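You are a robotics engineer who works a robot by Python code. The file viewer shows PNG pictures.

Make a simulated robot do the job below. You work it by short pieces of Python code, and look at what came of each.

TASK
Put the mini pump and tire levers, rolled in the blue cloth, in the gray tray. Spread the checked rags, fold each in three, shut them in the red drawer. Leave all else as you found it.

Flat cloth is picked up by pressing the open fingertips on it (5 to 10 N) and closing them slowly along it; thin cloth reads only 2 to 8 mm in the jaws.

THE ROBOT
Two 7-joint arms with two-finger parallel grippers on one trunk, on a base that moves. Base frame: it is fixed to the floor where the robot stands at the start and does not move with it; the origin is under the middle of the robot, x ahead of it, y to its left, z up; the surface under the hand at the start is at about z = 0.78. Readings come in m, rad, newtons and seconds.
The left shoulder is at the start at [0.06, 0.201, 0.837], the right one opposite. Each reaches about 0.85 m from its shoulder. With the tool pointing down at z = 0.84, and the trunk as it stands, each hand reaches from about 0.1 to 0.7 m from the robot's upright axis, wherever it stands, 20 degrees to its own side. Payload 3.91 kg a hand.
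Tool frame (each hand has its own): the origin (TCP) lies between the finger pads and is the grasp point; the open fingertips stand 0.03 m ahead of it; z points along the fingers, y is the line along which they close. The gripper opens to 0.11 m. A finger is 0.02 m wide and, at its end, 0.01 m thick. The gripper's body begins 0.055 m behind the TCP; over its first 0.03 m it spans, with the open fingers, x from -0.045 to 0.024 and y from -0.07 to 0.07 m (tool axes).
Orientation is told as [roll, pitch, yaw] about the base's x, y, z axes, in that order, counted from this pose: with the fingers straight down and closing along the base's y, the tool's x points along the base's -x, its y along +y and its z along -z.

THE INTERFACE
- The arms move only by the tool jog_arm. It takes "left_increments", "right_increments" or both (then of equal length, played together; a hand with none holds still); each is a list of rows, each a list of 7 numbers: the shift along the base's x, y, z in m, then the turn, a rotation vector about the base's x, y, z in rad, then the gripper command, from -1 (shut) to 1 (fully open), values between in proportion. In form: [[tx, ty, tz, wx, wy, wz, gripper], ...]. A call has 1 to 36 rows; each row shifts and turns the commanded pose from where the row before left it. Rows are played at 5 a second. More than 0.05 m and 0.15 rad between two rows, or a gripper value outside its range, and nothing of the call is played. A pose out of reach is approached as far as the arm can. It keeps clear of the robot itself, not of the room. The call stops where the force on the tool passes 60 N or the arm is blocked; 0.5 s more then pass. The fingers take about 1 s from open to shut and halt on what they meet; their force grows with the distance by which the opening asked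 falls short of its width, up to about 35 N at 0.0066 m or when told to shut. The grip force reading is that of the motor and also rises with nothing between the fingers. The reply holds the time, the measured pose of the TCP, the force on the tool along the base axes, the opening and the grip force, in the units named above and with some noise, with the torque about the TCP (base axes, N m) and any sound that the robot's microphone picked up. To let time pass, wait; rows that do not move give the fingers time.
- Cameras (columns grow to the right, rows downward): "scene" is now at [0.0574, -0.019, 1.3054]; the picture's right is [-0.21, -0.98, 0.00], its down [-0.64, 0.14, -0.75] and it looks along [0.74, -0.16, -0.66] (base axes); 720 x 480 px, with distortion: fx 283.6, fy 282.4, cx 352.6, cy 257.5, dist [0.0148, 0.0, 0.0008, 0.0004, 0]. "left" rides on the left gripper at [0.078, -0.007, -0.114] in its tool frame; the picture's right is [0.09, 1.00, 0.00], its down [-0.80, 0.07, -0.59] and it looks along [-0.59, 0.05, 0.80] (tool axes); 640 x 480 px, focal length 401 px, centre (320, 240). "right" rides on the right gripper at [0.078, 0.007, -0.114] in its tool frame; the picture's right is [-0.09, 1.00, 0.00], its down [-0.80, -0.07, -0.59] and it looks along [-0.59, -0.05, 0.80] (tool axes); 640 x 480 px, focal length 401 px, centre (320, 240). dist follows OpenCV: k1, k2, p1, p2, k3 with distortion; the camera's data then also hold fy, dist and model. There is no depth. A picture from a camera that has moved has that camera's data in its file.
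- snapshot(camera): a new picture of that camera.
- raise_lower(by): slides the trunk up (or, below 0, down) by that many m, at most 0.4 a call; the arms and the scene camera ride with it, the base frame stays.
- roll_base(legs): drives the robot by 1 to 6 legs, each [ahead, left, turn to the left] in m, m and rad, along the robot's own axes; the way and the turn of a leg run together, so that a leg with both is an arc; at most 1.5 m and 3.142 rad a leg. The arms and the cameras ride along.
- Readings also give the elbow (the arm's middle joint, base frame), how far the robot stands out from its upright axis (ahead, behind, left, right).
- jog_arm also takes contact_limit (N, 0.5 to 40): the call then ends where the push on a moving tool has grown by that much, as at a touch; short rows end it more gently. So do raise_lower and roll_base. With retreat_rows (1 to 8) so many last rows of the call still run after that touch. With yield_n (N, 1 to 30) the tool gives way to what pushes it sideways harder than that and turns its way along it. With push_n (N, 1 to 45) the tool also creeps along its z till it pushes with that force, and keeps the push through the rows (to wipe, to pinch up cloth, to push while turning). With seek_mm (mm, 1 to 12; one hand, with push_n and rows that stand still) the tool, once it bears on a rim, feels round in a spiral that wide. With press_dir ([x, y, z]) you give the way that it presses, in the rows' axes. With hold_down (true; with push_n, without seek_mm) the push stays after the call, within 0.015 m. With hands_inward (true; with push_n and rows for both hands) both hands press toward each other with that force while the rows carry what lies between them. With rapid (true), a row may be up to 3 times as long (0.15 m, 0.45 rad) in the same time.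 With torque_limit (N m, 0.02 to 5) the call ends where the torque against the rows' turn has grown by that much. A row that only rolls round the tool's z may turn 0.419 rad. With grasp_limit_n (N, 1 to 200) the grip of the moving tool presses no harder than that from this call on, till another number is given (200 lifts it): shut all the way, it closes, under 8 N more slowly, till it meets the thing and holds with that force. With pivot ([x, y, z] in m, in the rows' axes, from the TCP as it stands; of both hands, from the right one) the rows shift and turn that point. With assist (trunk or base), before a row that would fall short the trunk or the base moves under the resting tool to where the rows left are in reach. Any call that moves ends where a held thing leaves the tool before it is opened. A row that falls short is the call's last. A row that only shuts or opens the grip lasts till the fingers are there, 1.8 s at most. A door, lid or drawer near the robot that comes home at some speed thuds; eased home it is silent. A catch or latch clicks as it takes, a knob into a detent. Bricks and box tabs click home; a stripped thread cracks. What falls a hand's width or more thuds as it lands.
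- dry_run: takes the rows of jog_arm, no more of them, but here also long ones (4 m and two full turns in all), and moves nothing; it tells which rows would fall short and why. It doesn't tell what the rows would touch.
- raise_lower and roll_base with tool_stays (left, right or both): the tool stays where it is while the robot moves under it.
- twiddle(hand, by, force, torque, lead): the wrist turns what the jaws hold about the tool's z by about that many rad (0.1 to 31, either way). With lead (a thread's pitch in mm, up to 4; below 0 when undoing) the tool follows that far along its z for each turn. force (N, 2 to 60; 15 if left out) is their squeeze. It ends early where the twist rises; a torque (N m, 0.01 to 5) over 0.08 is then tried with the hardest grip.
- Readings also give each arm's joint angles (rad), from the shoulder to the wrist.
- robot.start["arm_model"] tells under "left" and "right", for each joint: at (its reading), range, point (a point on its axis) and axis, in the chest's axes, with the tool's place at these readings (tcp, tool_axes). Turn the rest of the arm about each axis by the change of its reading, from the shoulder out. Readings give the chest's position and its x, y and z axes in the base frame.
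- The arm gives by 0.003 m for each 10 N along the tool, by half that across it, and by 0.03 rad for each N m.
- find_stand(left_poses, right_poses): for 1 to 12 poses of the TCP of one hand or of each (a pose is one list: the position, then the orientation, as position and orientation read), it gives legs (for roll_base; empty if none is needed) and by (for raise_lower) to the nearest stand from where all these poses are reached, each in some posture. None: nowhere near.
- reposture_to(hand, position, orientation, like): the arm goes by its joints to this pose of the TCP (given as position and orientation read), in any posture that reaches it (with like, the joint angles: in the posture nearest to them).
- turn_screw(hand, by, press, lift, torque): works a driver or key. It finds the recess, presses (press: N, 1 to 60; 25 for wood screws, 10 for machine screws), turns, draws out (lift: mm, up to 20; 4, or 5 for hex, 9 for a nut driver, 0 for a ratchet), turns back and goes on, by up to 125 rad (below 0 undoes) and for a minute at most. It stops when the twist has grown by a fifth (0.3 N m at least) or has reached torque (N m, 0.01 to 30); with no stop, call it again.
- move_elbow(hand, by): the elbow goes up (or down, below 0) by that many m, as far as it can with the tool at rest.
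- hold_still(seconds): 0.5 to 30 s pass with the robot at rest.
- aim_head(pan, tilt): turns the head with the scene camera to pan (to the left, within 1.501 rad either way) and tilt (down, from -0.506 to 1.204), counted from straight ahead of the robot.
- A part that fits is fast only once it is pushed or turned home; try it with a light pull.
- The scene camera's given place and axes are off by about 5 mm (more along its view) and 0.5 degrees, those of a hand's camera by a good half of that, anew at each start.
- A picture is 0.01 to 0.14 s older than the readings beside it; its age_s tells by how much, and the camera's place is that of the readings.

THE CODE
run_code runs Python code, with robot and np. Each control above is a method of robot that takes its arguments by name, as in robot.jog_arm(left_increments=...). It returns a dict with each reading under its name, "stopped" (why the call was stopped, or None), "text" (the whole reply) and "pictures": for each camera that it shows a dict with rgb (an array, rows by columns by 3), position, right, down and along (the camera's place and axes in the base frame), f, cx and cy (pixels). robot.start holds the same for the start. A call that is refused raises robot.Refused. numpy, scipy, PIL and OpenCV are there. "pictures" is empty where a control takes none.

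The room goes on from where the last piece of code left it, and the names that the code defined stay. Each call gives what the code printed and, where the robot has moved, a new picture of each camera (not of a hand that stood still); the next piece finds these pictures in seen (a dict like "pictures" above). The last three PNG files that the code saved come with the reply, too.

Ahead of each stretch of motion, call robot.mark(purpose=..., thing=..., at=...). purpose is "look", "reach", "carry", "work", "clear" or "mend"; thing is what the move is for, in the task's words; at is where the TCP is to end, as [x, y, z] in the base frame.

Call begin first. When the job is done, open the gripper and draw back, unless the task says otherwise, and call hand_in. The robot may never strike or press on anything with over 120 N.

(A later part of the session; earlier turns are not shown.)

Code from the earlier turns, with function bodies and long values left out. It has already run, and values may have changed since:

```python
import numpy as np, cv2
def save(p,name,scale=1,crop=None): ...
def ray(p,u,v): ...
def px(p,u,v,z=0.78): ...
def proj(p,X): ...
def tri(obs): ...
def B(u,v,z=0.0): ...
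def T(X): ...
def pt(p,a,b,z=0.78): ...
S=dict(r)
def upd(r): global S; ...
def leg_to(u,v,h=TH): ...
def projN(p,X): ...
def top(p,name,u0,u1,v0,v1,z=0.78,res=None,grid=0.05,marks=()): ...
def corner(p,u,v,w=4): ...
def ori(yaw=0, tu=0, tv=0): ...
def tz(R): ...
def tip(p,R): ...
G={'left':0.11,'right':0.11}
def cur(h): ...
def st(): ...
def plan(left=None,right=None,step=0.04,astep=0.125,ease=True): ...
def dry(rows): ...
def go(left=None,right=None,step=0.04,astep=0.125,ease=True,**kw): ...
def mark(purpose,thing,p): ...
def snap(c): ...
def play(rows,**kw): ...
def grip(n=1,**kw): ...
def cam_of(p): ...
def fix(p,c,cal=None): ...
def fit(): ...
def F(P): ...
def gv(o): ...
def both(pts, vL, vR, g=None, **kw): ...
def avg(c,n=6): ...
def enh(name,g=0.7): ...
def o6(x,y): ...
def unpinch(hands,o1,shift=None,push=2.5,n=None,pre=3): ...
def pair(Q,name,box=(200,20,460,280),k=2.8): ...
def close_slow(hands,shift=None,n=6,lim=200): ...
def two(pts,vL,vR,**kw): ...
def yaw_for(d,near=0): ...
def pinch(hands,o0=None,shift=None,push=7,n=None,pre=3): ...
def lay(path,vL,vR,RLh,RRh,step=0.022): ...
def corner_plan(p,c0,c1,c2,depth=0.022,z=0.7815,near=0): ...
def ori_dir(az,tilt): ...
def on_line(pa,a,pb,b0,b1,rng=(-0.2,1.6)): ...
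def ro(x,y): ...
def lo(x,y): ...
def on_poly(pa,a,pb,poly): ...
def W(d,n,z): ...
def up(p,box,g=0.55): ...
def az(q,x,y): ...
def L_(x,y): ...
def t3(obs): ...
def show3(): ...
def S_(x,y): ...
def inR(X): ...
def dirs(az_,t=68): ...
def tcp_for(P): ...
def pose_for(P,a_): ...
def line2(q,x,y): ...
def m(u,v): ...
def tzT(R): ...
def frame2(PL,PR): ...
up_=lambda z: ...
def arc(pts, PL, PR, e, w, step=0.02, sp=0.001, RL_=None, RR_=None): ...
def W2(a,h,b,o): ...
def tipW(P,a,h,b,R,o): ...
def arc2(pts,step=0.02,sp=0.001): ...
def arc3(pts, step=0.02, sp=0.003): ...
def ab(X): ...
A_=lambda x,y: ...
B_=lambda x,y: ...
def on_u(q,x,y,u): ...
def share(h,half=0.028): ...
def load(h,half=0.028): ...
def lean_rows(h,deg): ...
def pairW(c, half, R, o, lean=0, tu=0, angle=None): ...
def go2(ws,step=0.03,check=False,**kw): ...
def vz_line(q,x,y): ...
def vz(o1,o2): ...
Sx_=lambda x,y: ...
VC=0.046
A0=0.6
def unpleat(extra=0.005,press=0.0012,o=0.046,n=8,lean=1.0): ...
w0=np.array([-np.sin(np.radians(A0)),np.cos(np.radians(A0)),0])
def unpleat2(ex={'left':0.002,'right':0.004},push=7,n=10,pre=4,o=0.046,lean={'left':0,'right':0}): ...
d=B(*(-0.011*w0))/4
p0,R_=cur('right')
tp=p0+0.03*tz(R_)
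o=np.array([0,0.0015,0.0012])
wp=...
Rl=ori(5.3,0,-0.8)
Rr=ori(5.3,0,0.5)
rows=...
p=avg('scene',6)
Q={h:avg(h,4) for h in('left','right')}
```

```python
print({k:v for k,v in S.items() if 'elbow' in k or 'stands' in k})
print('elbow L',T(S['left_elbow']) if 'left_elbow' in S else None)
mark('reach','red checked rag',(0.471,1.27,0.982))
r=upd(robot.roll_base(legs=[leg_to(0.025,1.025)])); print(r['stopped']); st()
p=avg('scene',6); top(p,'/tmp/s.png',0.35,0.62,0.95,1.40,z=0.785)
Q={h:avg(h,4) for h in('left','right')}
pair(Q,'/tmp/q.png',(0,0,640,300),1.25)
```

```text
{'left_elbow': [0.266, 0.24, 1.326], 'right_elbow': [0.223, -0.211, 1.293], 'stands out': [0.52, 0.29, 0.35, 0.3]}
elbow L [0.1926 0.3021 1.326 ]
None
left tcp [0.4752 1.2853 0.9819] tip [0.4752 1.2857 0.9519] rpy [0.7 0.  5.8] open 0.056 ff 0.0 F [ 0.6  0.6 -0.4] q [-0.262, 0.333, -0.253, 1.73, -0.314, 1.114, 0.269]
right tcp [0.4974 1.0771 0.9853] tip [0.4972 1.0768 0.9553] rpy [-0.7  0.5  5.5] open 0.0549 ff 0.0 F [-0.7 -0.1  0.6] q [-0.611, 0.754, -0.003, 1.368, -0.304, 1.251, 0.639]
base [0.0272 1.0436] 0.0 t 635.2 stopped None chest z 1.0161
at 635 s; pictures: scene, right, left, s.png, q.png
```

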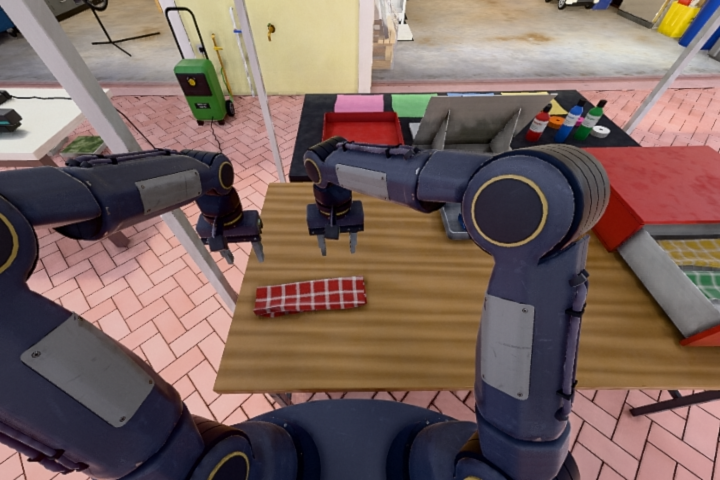

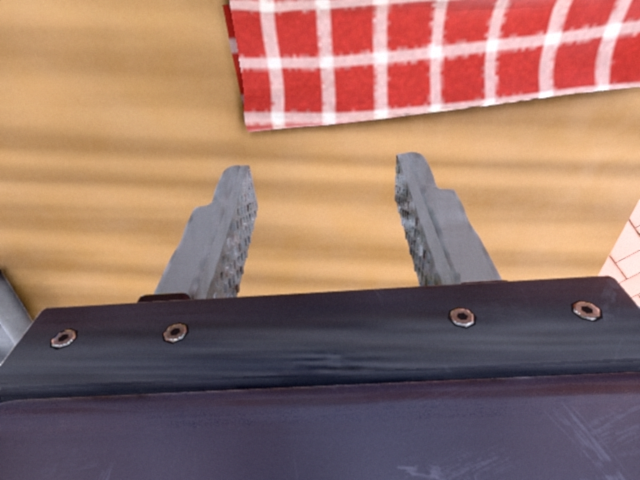

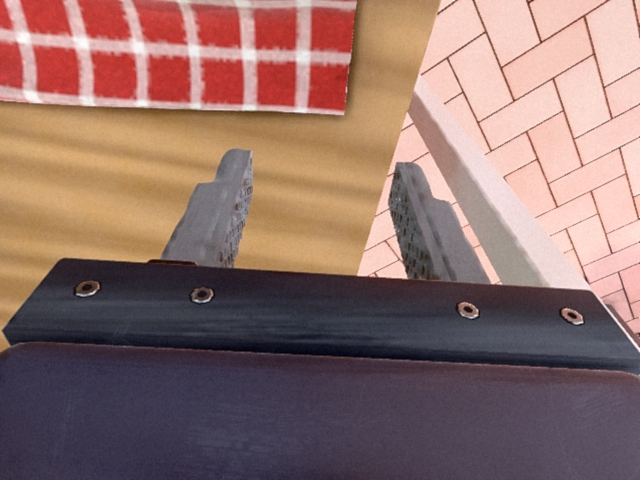

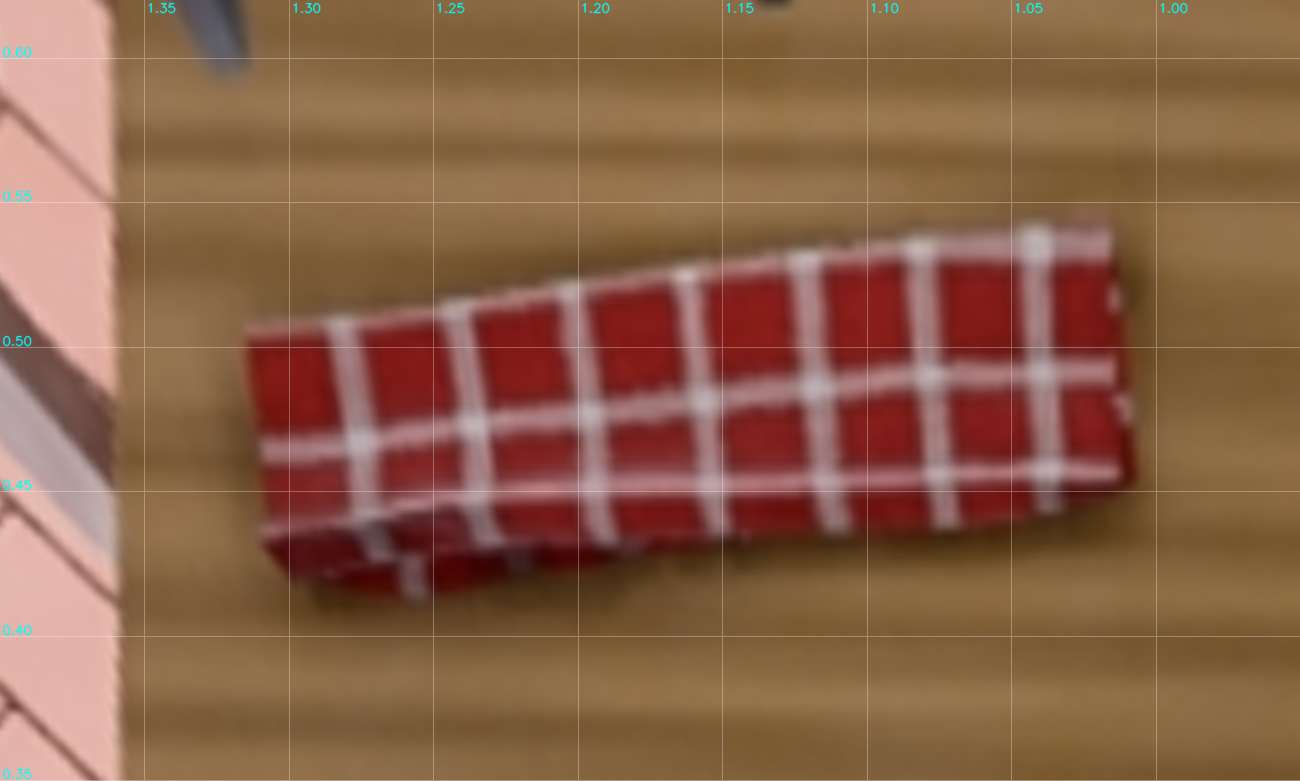

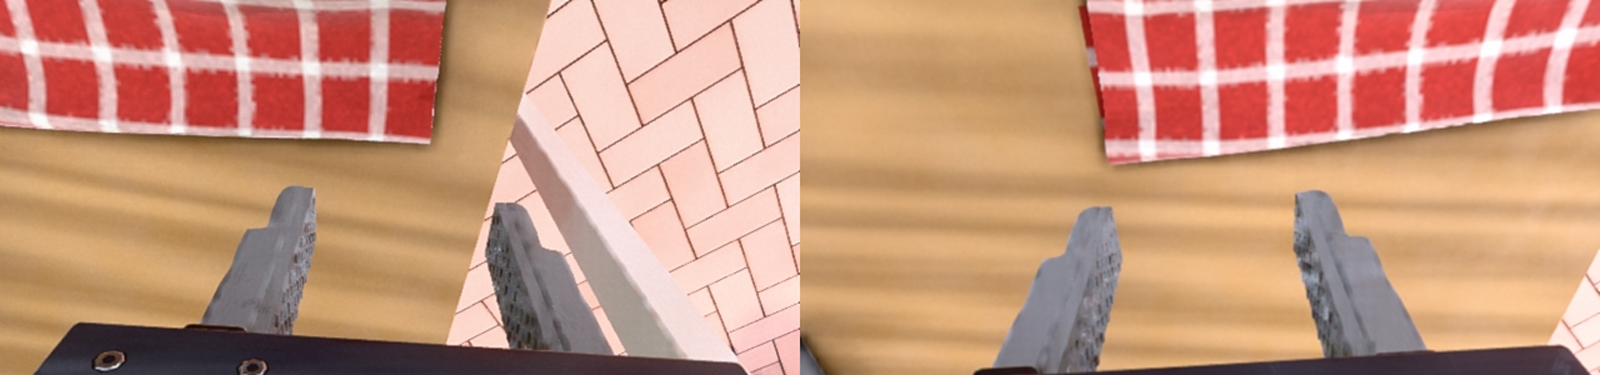

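```python
for n,(c_,a,b) in {'farL':('left',345,114),'Ledge':('left',356,0),'stripeL':('left',349,58),'far':('left',190,109),'farR':('right',247,131),'Redge':('right',230,0),'Rbottom':('right',224,6),'stripeR':('right',238,63),'far2':('right',330,124),'farL2':('right',640,88)}.items():
    print(n, np.round(pt(Q[c_],a,b,0.786),4))
```

```text
farL [0.5022 1.3135 0.786 ]
Ledge [0.4252 1.3033 0.786 ]
stripeL [0.4615 1.3071 0.786 ]
far [0.5206 1.1939 0.786 ]
farR [0.5419 1.0155 0.786 ]
Redge [0.4506 1.0132 0.786 ]
Rbottom [0.4541 1.0086 0.786 ]
stripeR [0.4904 1.0141 0.786 ]
far2 [0.5353 1.0825 0.786 ]
farL2 [0.5048 1.3142 0.786 ]
at 635 s; pictures: none, as the robot has not moved
```

```python
PL=np.array([0.468,1.266,0.787]);PR=np.array([0.489,1.073,0.787])
e,w,ang=frame2(PL,PR);print(ang)
Rl=ori(ang,0,-0.8);Rr=ori(ang,0,0.6)
mark('reach','red checked rag',tip(PL,Rl))
rows=plan(left=[(tip(PL+up_(0.025),Rl),Rl,0.05),(tip(PL,Rl),Rl,0.05)],right=[(tip(PR+up_(0.025),Rr),Rr,0.05),(tip(PR,Rr),Rr,0.05)],step=[0.035,0.012])
t_=dry(rows)['text'];print(t_[:200])
play(rows); st()
Q={h:avg(h,4) for h in('left','right')}
pair(Q,'/tmp/q.png',(120,0,520,300),1.9)
```

```text
6.209826147186246
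every row is in reach
left tcp [0.4681 1.2653 0.8169] tip [0.4682 1.2656 0.7869] rpy [ 0.6 -0.3  6.3] open 0.05 ff 0.3 F [ 0.3  0.2 -0.3] q [-0.176, 0.656, -0.281, 1.909, -0.344, 0.6, 0.351]
right tcp [0.4889 1.0723 0.817 ] tip [0.4889 1.0721 0.787 ] rpy [-0.4 -0.   6.2] open 0.0497 ff 0.0 F [-0.7 -0.1  0.6] q [-0.55, 0.99, -0.059, 1.564, -0.367, 0.801, 0.684]
base [0.0272 1.0433] 0.0 t 637.3 stopped None chest z 1.0161
at 637 s; pictures: scene, right, left, q.png
```

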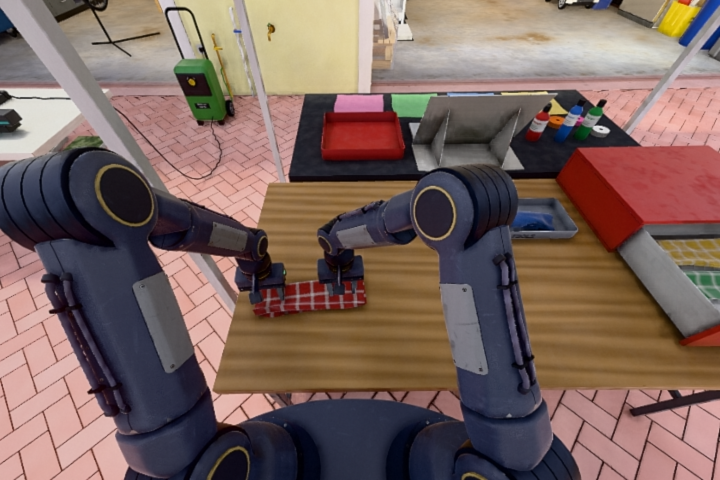

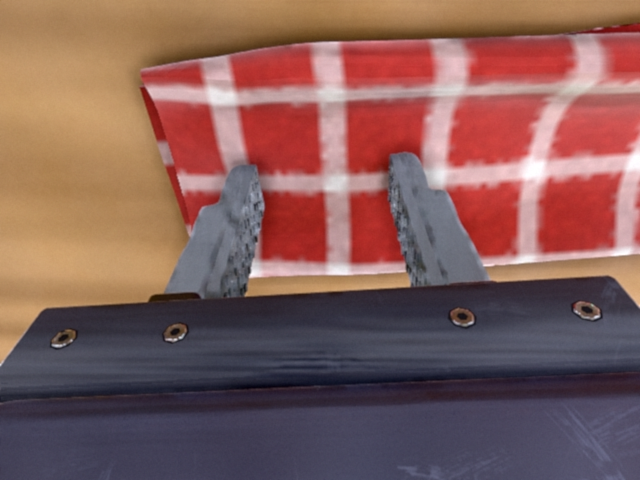

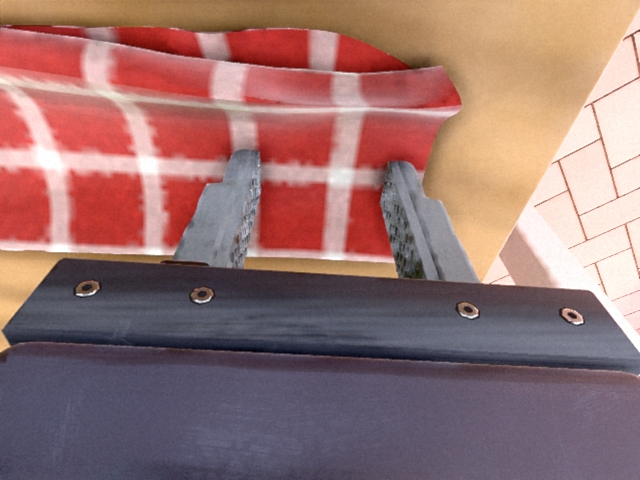

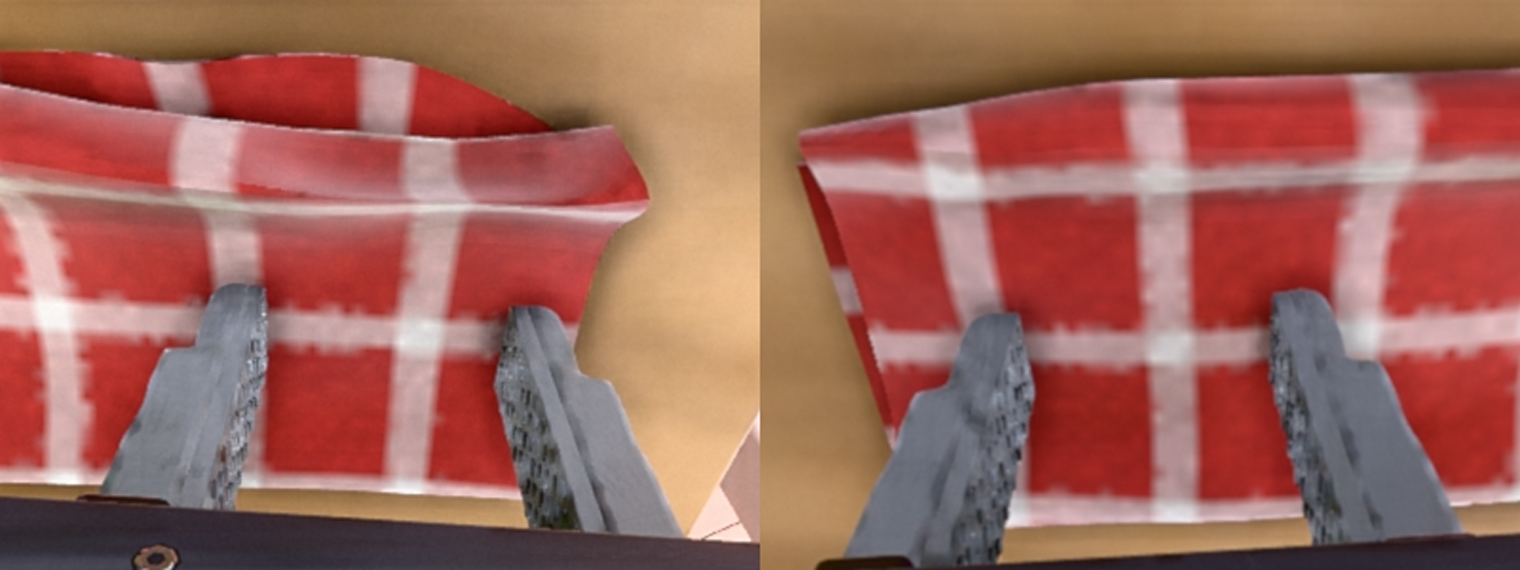

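```python
PL2=PL-0.008*w+0.002*e;PR2=PR-0.005*w+0.001*e
mark('work','red checked rag',tip(PL2,Rl)-up_(0.003))
go(left=[(tip(PL-0.001*w+up_(0.005),Rl),Rl,0.05),(tip(PL2+up_(0.005),Rl),Rl,0.05),(tip(PL2,Rl),Rl,0.05)],right=[(tip(PR+up_(0.005),Rr),Rr,0.05),(tip(PR2+up_(0.005),Rr),Rr,0.05),(tip(PR2,Rr),Rr,0.05)],step=0.008,ease=False)
r=play({h:[[0,0,0,0,0,0,gv(G[h])]]*5 for h in('left','right')},push_n=12)
st()
for h in('left','right'): print(h,load(h,0.03))
Q={h:avg(h,4) for h in('left','right')}
pair(Q,'/tmp/q.png',(120,0,520,300),1.9)
```

```text
left tcp [0.4708 1.2575 0.813 ] tip [0.4707 1.258  0.783 ] rpy [1.  0.1 6.3] open 0.05 ff 0.1 F [-1.3  0.4 14.8] q [-0.19, 0.686, -0.281, 1.888, -0.34, 0.606, 0.368]
right tcp [0.4903 1.0681 0.8131] tip [0.4903 1.0678 0.7831] rpy [-0.5  0.   6.2] open 0.0497 ff 0.0 F [-2.2 -0.4 12.5] q [-0.541, 0.998, -0.065, 1.56, -0.37, 0.794, 0.677]
base [0.0271 1.0432] 0.0 t 639.6 stopped None chest z 1.0163
left (np.float64(4.806732750341341), np.float64(9.99326724965866))
right (np.float64(8.08568014253899), np.float64(4.41431985746101))
at 640 s; pictures: scene, right, left, q.png
```

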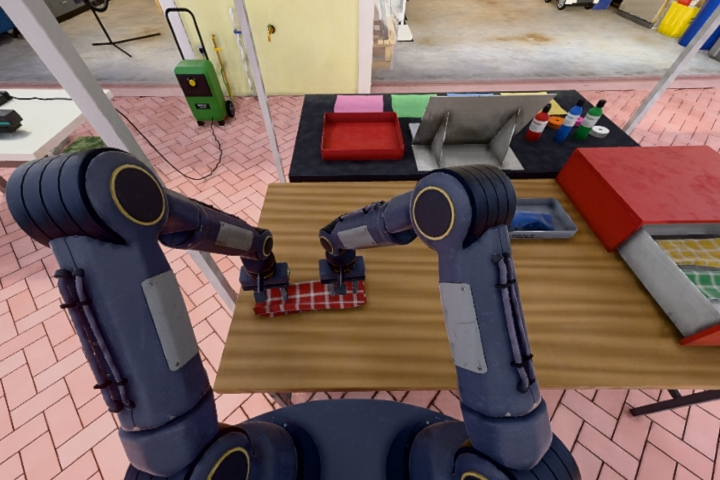

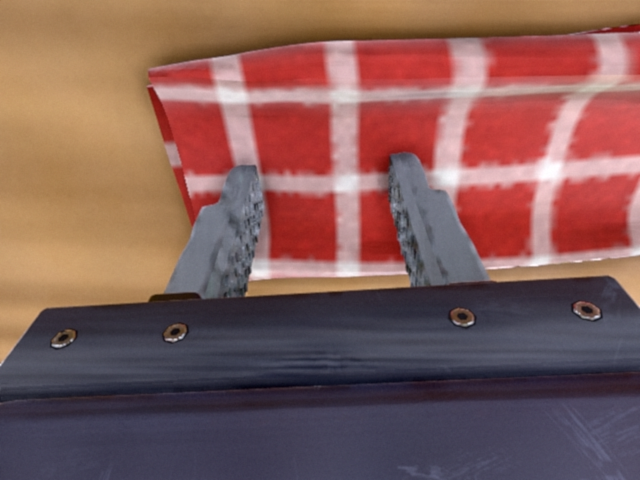

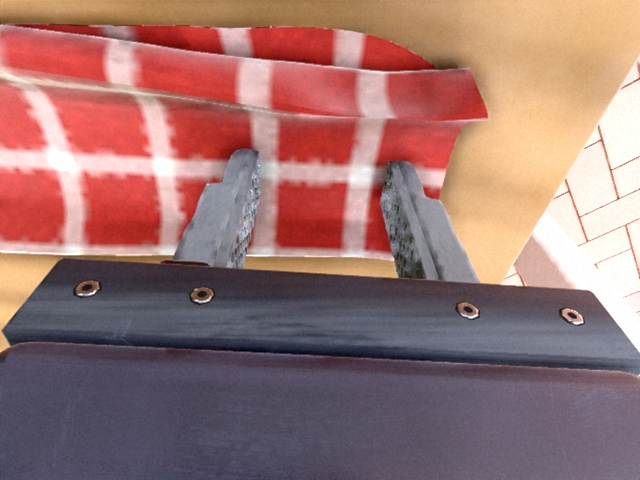

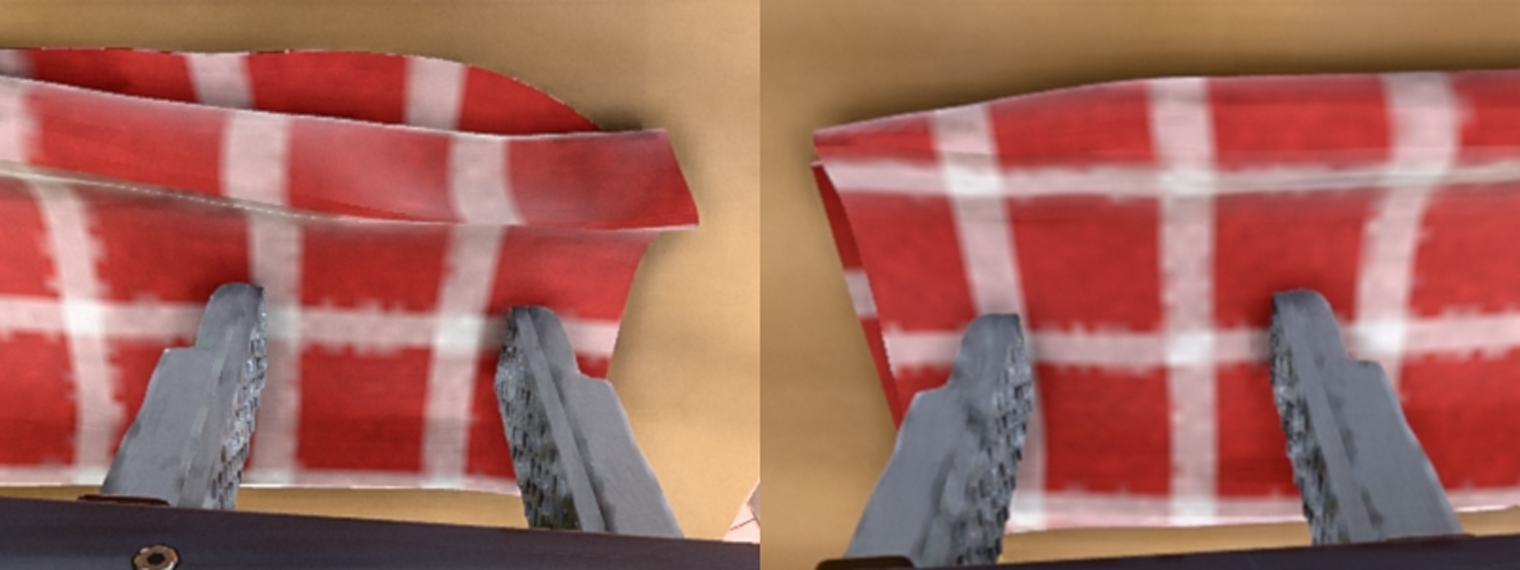

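```python
r=play({'left':lean_rows('left',-0.35),'right':lean_rows('right',0.3)},push_n=13)
L_={h:load(h,0.03) for h in('left','right')};print(L_)
if min(min(x) for x in L_.values())>4.8:
    r=pinch(['left','right'],shift={'left':-0.0205*w,'right':0.0205*w},push=13,n=10,pre=0)
st()
Q={h:avg(h,4) for h in('left','right')}
pair(Q,'/tmp/q.png',(120,0,520,300),1.9)
```

```text
{'left': (np.float64(5.384612057563162), np.float64(7.815387942436837)), 'right': (np.float64(8.363616826855832), np.float64(4.736383173144167))}
left tcp [0.4708 1.2575 0.813 ] tip [0.4707 1.258  0.783 ] rpy [1.  0.1 6.3] open 0.05 ff 0.0 F [-1.3  0.3 13.2] q [-0.188, 0.684, -0.279, 1.89, -0.34, 0.606, 0.367]
right tcp [0.4902 1.0682 0.8131] tip [0.4903 1.0679 0.7831] rpy [-0.5  0.   6.2] open 0.0497 ff 0.0 F [-1.9 -2.  13.1] q [-0.541, 0.998, -0.065, 1.56, -0.368, 0.794, 0.677]
base [0.0272 1.0433] 0.0 t 640.4 stopped None chest z 1.0162
at 640 s; pictures: scene, q.png
```

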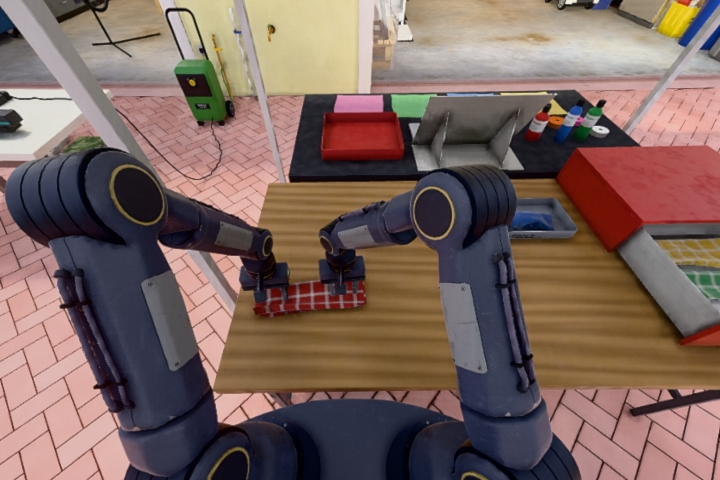

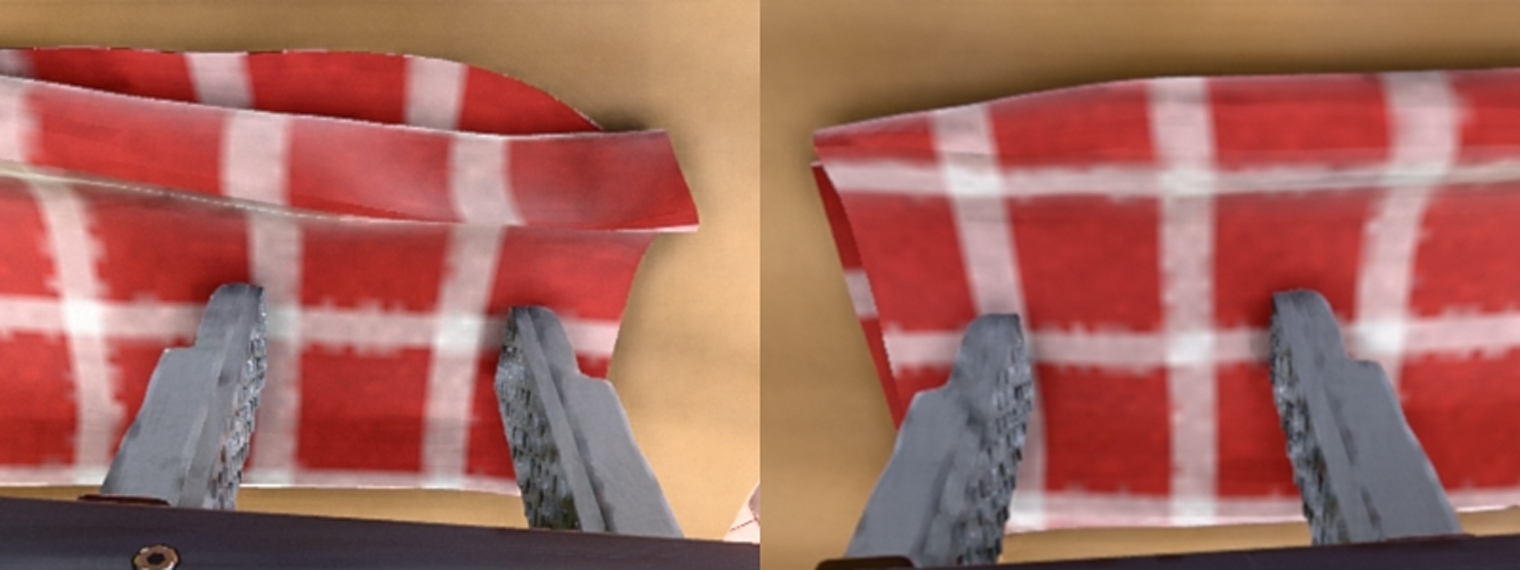

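```python
r=play({'right':lean_rows('right',0.42)},push_n=13)
L_={h:load(h,0.03) for h in('left','right')};print(L_)
if min(min(x) for x in L_.values())>4.5:
    r=pinch(['left','right'],shift={'left':-0.0205*w,'right':0.0205*w},push=13,n=10,pre=0)
st()
Q={h:avg(h,4) for h in('left','right')}
pair(Q,'/tmp/q.png',(120,0,520,300),1.9)
```

```text
{'left': (np.float64(5.281601576763777), np.float64(7.618398423236223)), 'right': (np.float64(5.093784479398876), np.float64(7.706215520601125))}
left tcp [0.4734 1.2381 0.8161] tip [0.4733 1.2386 0.7861] rpy [0.9 0.1 6.4] open 0.008 ff 23.1 F [-0.9  2.9 13. ] q [-0.236, 0.698, -0.276, 1.88, -0.33, 0.62, 0.41]
right tcp [0.489  1.0871 0.8134] tip [0.4891 1.087  0.7834] rpy [-0.4 -0.3  6.3] open 0.0046 ff 9.9 F [-0.6 -3.9 14.2] q [-0.572, 1.023, -0.059, 1.529, -0.361, 0.805, 0.7]
base [0.0272 1.0433] 0.0 t 644.1 stopped None chest z 1.0161
at 644 s; pictures: scene, right, left, q.png
```

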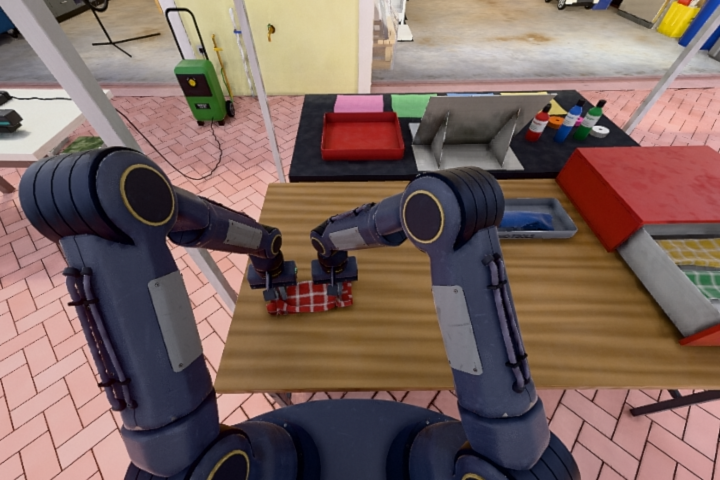

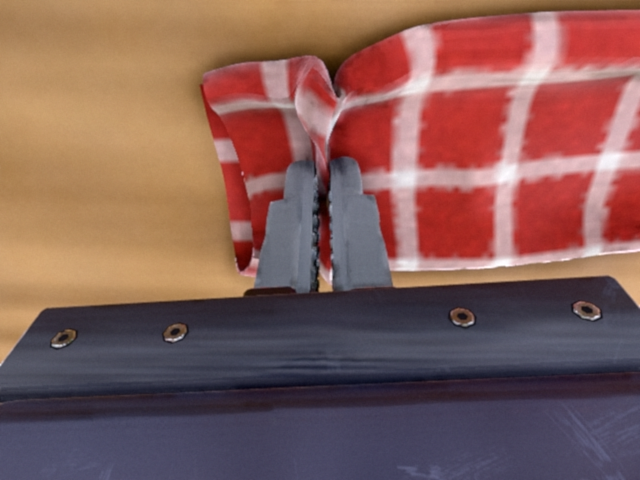

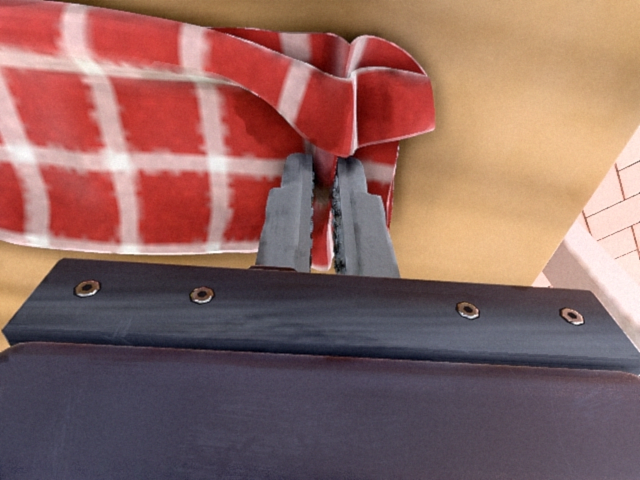

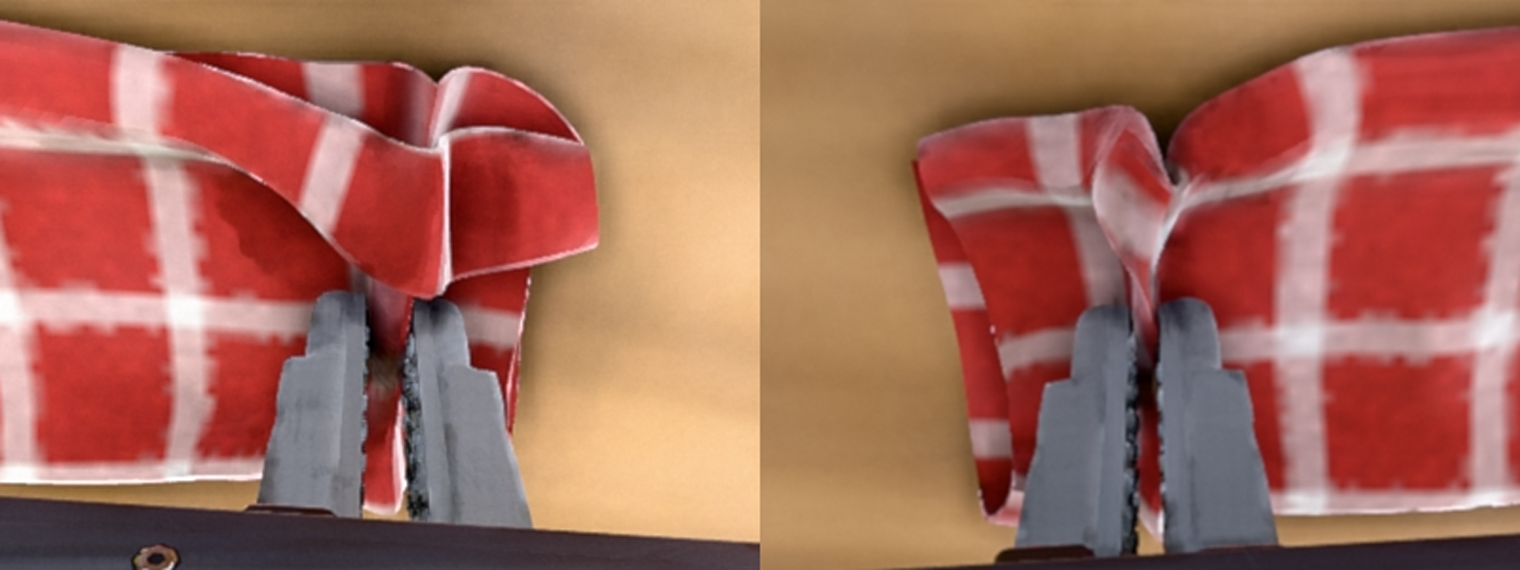

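```python
tl=cur('left')[0]+0.03*tz(cur('left')[1]);tr=cur('right')[0]+0.03*tz(cur('right')[1])
c=(tl+tr)/2;half=np.linalg.norm((tl-tr)[:2])/2;e,w,ang=frame2(tl,tr);print(c,half,ang)
mark('carry','red checked rag',(0.403,VC+0.078,0.835))
go2([pairW((c[0],c[1],0.85),half+0.002,None,0,0.6,0,ang)],step=0.012)
st()
Q={h:avg(h,4) for h in('left','right')}
pair(Q,'/tmp/q.png',(120,0,520,300),1.9)
p=avg('scene',6); save(p,'/tmp/s.png',6,(235,235,385,335))
```

```text
[0.4812 1.1628 0.7848] 0.07623907328867394 5.975503743174728
left tcp [0.4725 1.2398 0.8748] tip [0.4726 1.2399 0.8448] rpy [ 0.2 -0.1  6. ] open 0.0053 ff 34.8 F [ 0.7 -1.  -0.8] q [-0.271, 0.548, -0.262, 1.871, -0.314, 0.777, 0.384]
right tcp [0.4889 1.0868 0.8751] tip [0.4887 1.0867 0.8451] rpy [-0.1  0.5  5.9] open 0.0042 ff 9.5 F [-1.   1.4  0.6] q [-0.592, 0.906, -0.037, 1.506, -0.325, 0.955, 0.679]
base [0.0272 1.0433] 0.0 t 646.1 stopped None chest z 1.016
at 646 s; pictures: scene, right, left, q.png, s.png
```

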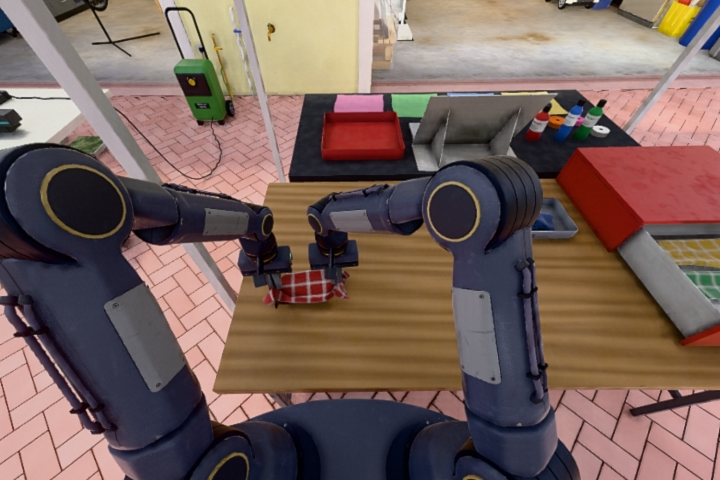

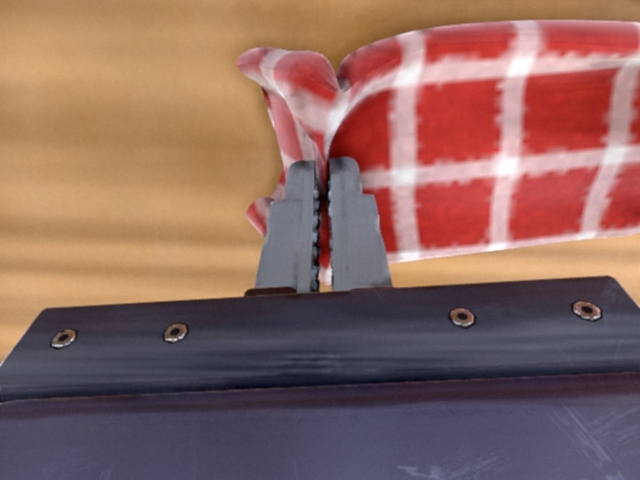

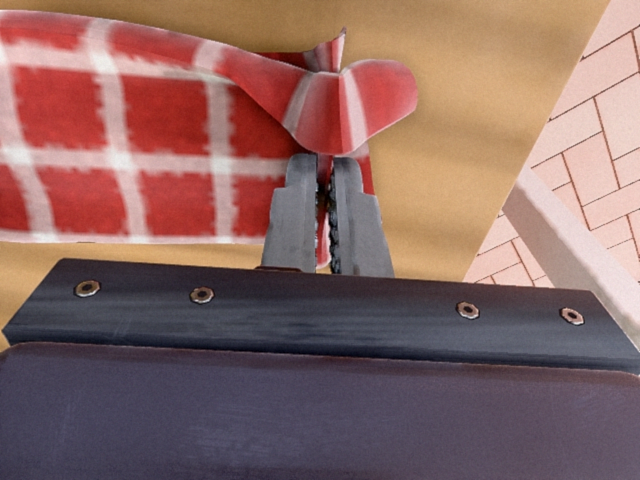

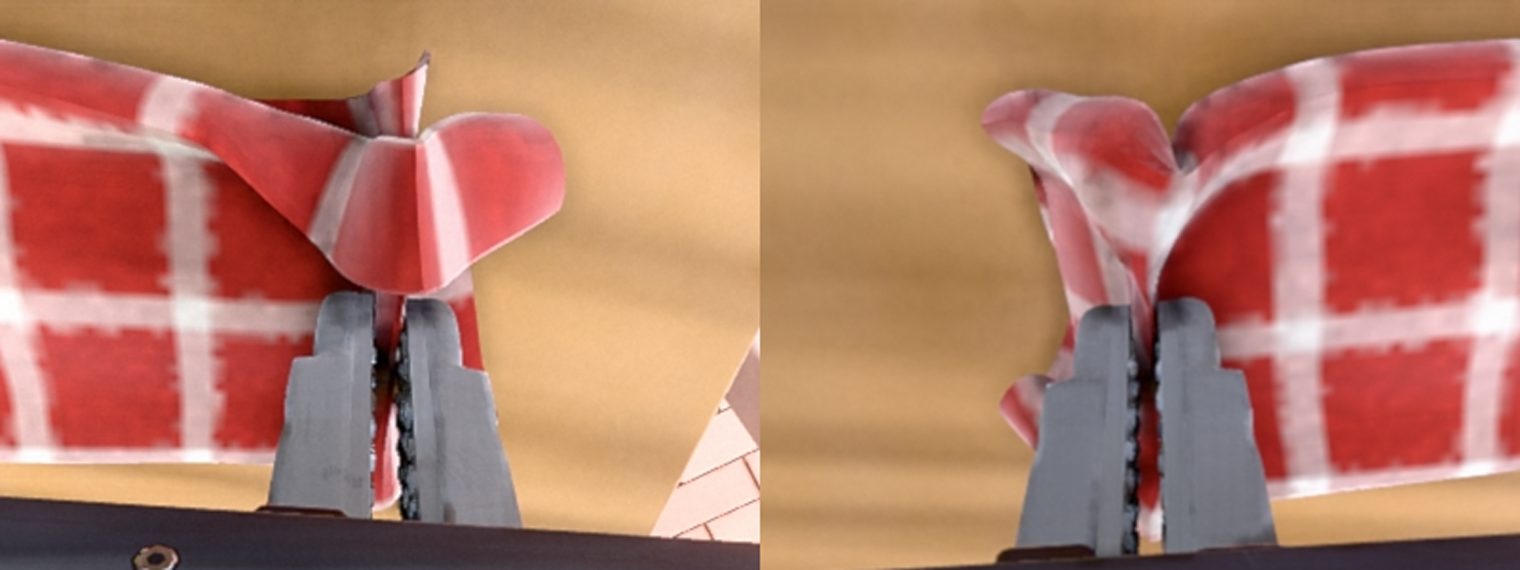

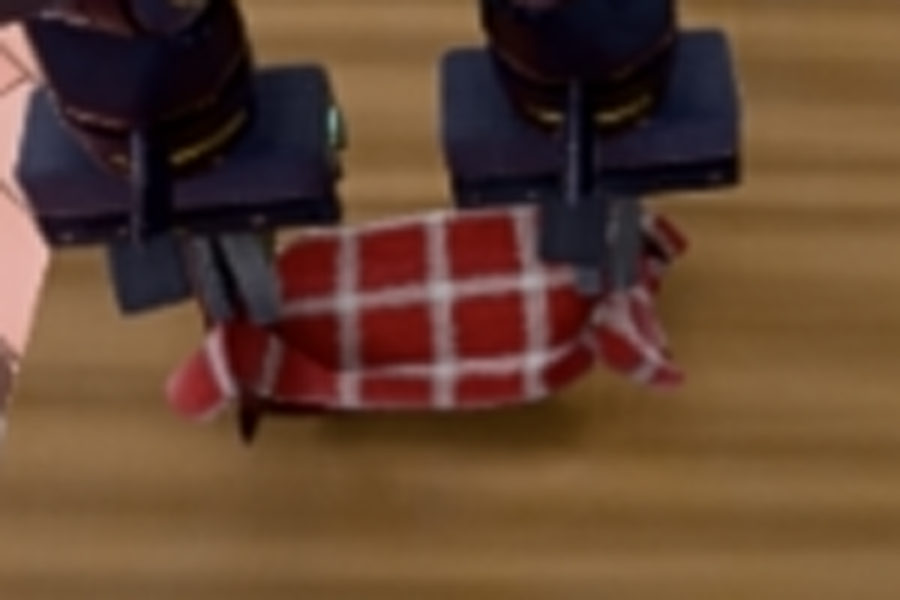

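```python
hf=0.0765
r=go2([pairW((0.465,1.14,0.92),hf,None,0,0.3,2,4.5),pairW((0.409,1.04,0.98),hf,None,0,0.0,7,A0)],step=0.03,check=True)
st()
if r is not None and not r['stopped'] and min(S['left_opening'],S['right_opening'])>0.003:
    r=upd(robot.roll_base(legs=[leg_to(0.025,0.03)])); print(r['stopped']); st()
p=avg('scene',6); save(p,'/tmp/s.png',4,(230,200,480,360))
Q={h:avg(h,4) for h in('left','right')}
pair(Q,'/tmp/q.png',(120,0,520,300),1.9)
```

```text
every row is in reach
left tcp [0.4113 1.1172 1.0104] tip [0.4076 1.1172 0.9806] rpy [0.1 7.1 0.3] open 0.0053 ff 34.8 F [ 0.3 -1.3 -0.3] q [-0.583, 0.396, -0.113, 1.747, -0.216, 1.279, 0.595]
right tcp [0.4131 0.9631 1.0103] tip [0.4095 0.9631 0.9805] rpy [0.1 6.9 0.7] open 0.0042 ff 9.0 F [-0.9  1.4  0.5] q [-0.524, 0.396, -0.047, 1.744, -0.243, 1.283, 0.585]
base [0.0272 1.0433] 0.0 t 649.2 stopped None chest z 1.0161
None
left tcp [0.4027 0.1016 1.0099] tip [0.399  0.1016 0.9801] rpy [0.1 7.1 0. ] open 0.0053 ff 34.7 F [ 0.7 -2.  -0.4] q [-0.581, 0.398, -0.113, 1.747, -0.216, 1.279, 0.593]
right tcp [ 0.403  -0.0529  1.0097] tip [ 0.3995 -0.0528  0.9799] rpy [0.2 6.9 0.3] open 0.0042 ff 8.6 F [-0.9  1.7  0.5] q [-0.524, 0.394, -0.047, 1.745, -0.243, 1.281, 0.583]
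base [0.0226 0.0311] -0.009 t 654.5 stopped None chest z 1.0161
at 655 s; pictures: scene, right, left, s.png, q.png
```

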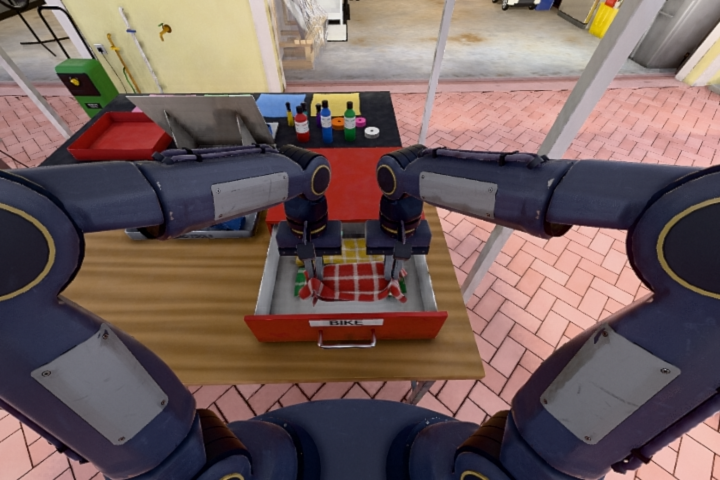

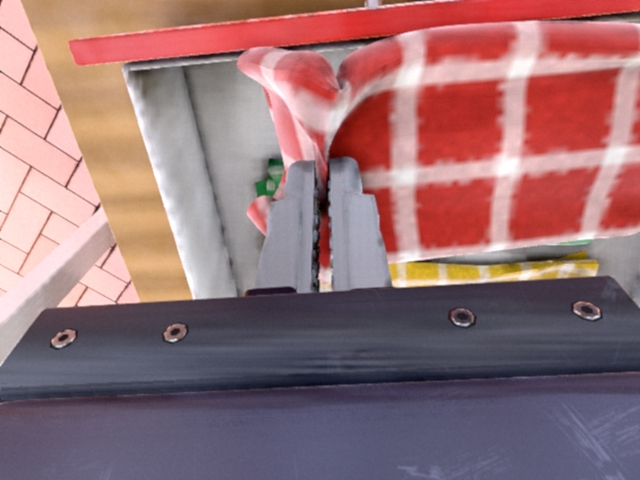

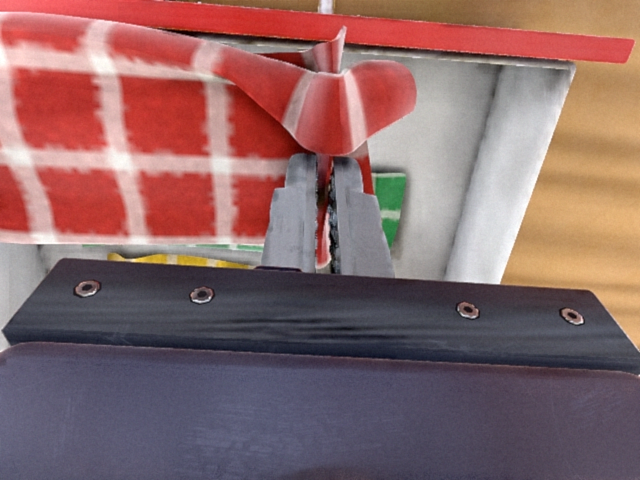

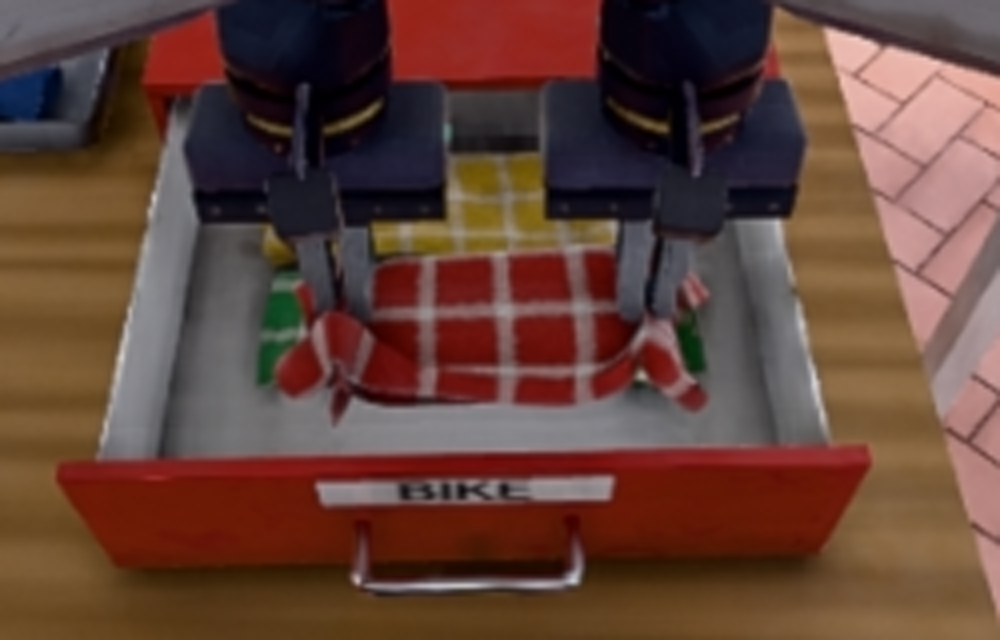

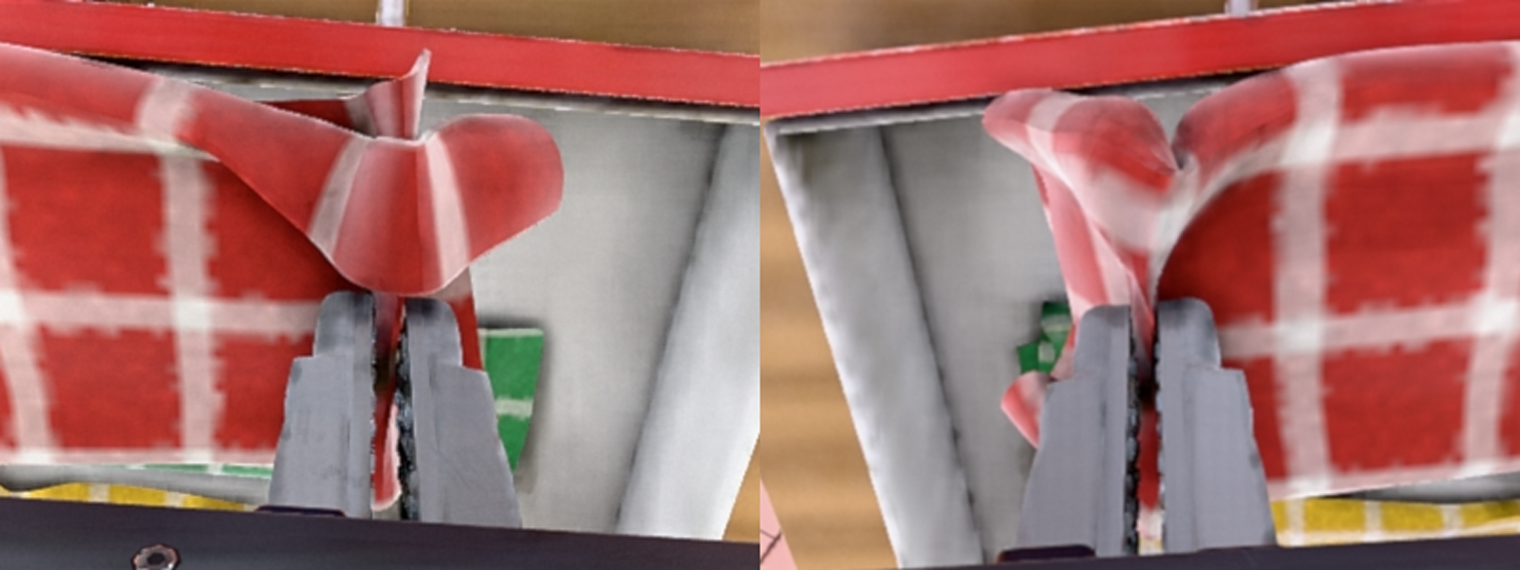

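```python
for n,(c_,a,b,z) in {'panel inner top R':('right',80,65,0.916),'panel outer top R':('right',70,41,0.916),'panel inner top L':('left',627,63,0.916),'panel outer L':('left',635,39,0.916),
  'floor front L':('left',502,66,0.80),'floor front R':('right',185,67,0.80),'green nearL':('left',405,173,0.805),'green nearR':('right',272,158,0.805),
  'red near mid':('right',560,20,0.975),'red far mid':('right',560,241,0.965),'red near L':('left',30,12,0.975),'spike':('left',345,28,0.97),'red far L':('left',150,243,0.965)}.items():
    print(n, np.round(pt(Q[c_],a,b,z),4))
print(T(Q['left']['position']),T(Q['right']['position']))
```

```text
panel inner top R [ 0.3538 -0.1698  0.916 ]
panel outer top R [ 0.343  -0.1706  0.916 ]
panel inner top L [0.349  0.2547 0.916 ]
panel outer L [0.3381 0.2536 0.916 ]
floor front L [0.364  0.2428 0.8   ]
floor front R [ 0.3691 -0.156   0.8   ]
green nearL [0.4546 0.183  0.805 ]
green nearR [ 0.444  -0.0989  0.805 ]
red near mid [0.3497 0.0327 0.975 ]
red far mid [0.4443 0.0574 0.965 ]
red near L [ 0.3488 -0.0027  0.975 ]
spike [0.3444 0.1065 0.97  ]
red far L [0.4448 0.023  0.965 ]
[0.3402 0.095  1.1354] [ 0.3401 -0.0471  1.1314]
at 655 s; pictures: none, as the robot has not moved
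```

```python
Rl=ori(A0,7,0.3);Rr=ori(A0,7,-0.3)
mark('carry','red checked rag',tip([0.409,-0.026,0.806],Rr))
wl=[(tip([0.415,0.099,0.945],Rl),Rl,0),(tip([0.414,0.094,0.872],Rl),Rl,0),(tip([0.410,0.112,0.850],Rl),Rl,0),(tip([0.408,0.123,0.842],Rl),Rl,0)]
wr=[(tip([0.417,-0.054,0.935],Rr),Rr,0),(tip([0.416,-0.056,0.842],Rr),Rr,0),(tip([0.412,-0.038,0.822],Rr),Rr,0),(tip([0.410,-0.026,0.8095],Rr),Rr,0)]
rows=plan(wl,wr,step=[0.025,0.02,0.01,0.008]); print(dry(rows)['text'][:100]); r=play(rows); st()
p=avg('scene',6); save(p,'/tmp/s.png',4,(230,200,480,360))
Q={h:avg(h,4) for h in('left','right')}
pair(Q,'/tmp/q.png',(120,0,520,300),1.9)
```

```text
every row is in reach
left tcp [0.4115 0.1225 0.8725] tip [0.4077 0.1223 0.8427] rpy [-0.3  7.2  0.5] open 0.0053 ff 34.7 F [ 0.2  0.1 -0.6] q [-0.443, 0.616, -0.161, 1.916, -0.257, 0.857, 0.536]
right tcp [ 0.4139 -0.0265  0.8392] tip [ 0.4102 -0.0266  0.8094] rpy [-0.   7.1  0.8] open 0.0042 ff 9.3 F [-0.7 -0.1  1. ] q [-0.468, 0.764, -0.093, 1.857, -0.295, 0.798, 0.627]
base [0.0226 0.0311] -0.009 t 657.4 stopped None chest z 1.0161
at 658 s; pictures: scene, right, left, s.png, q.png
```

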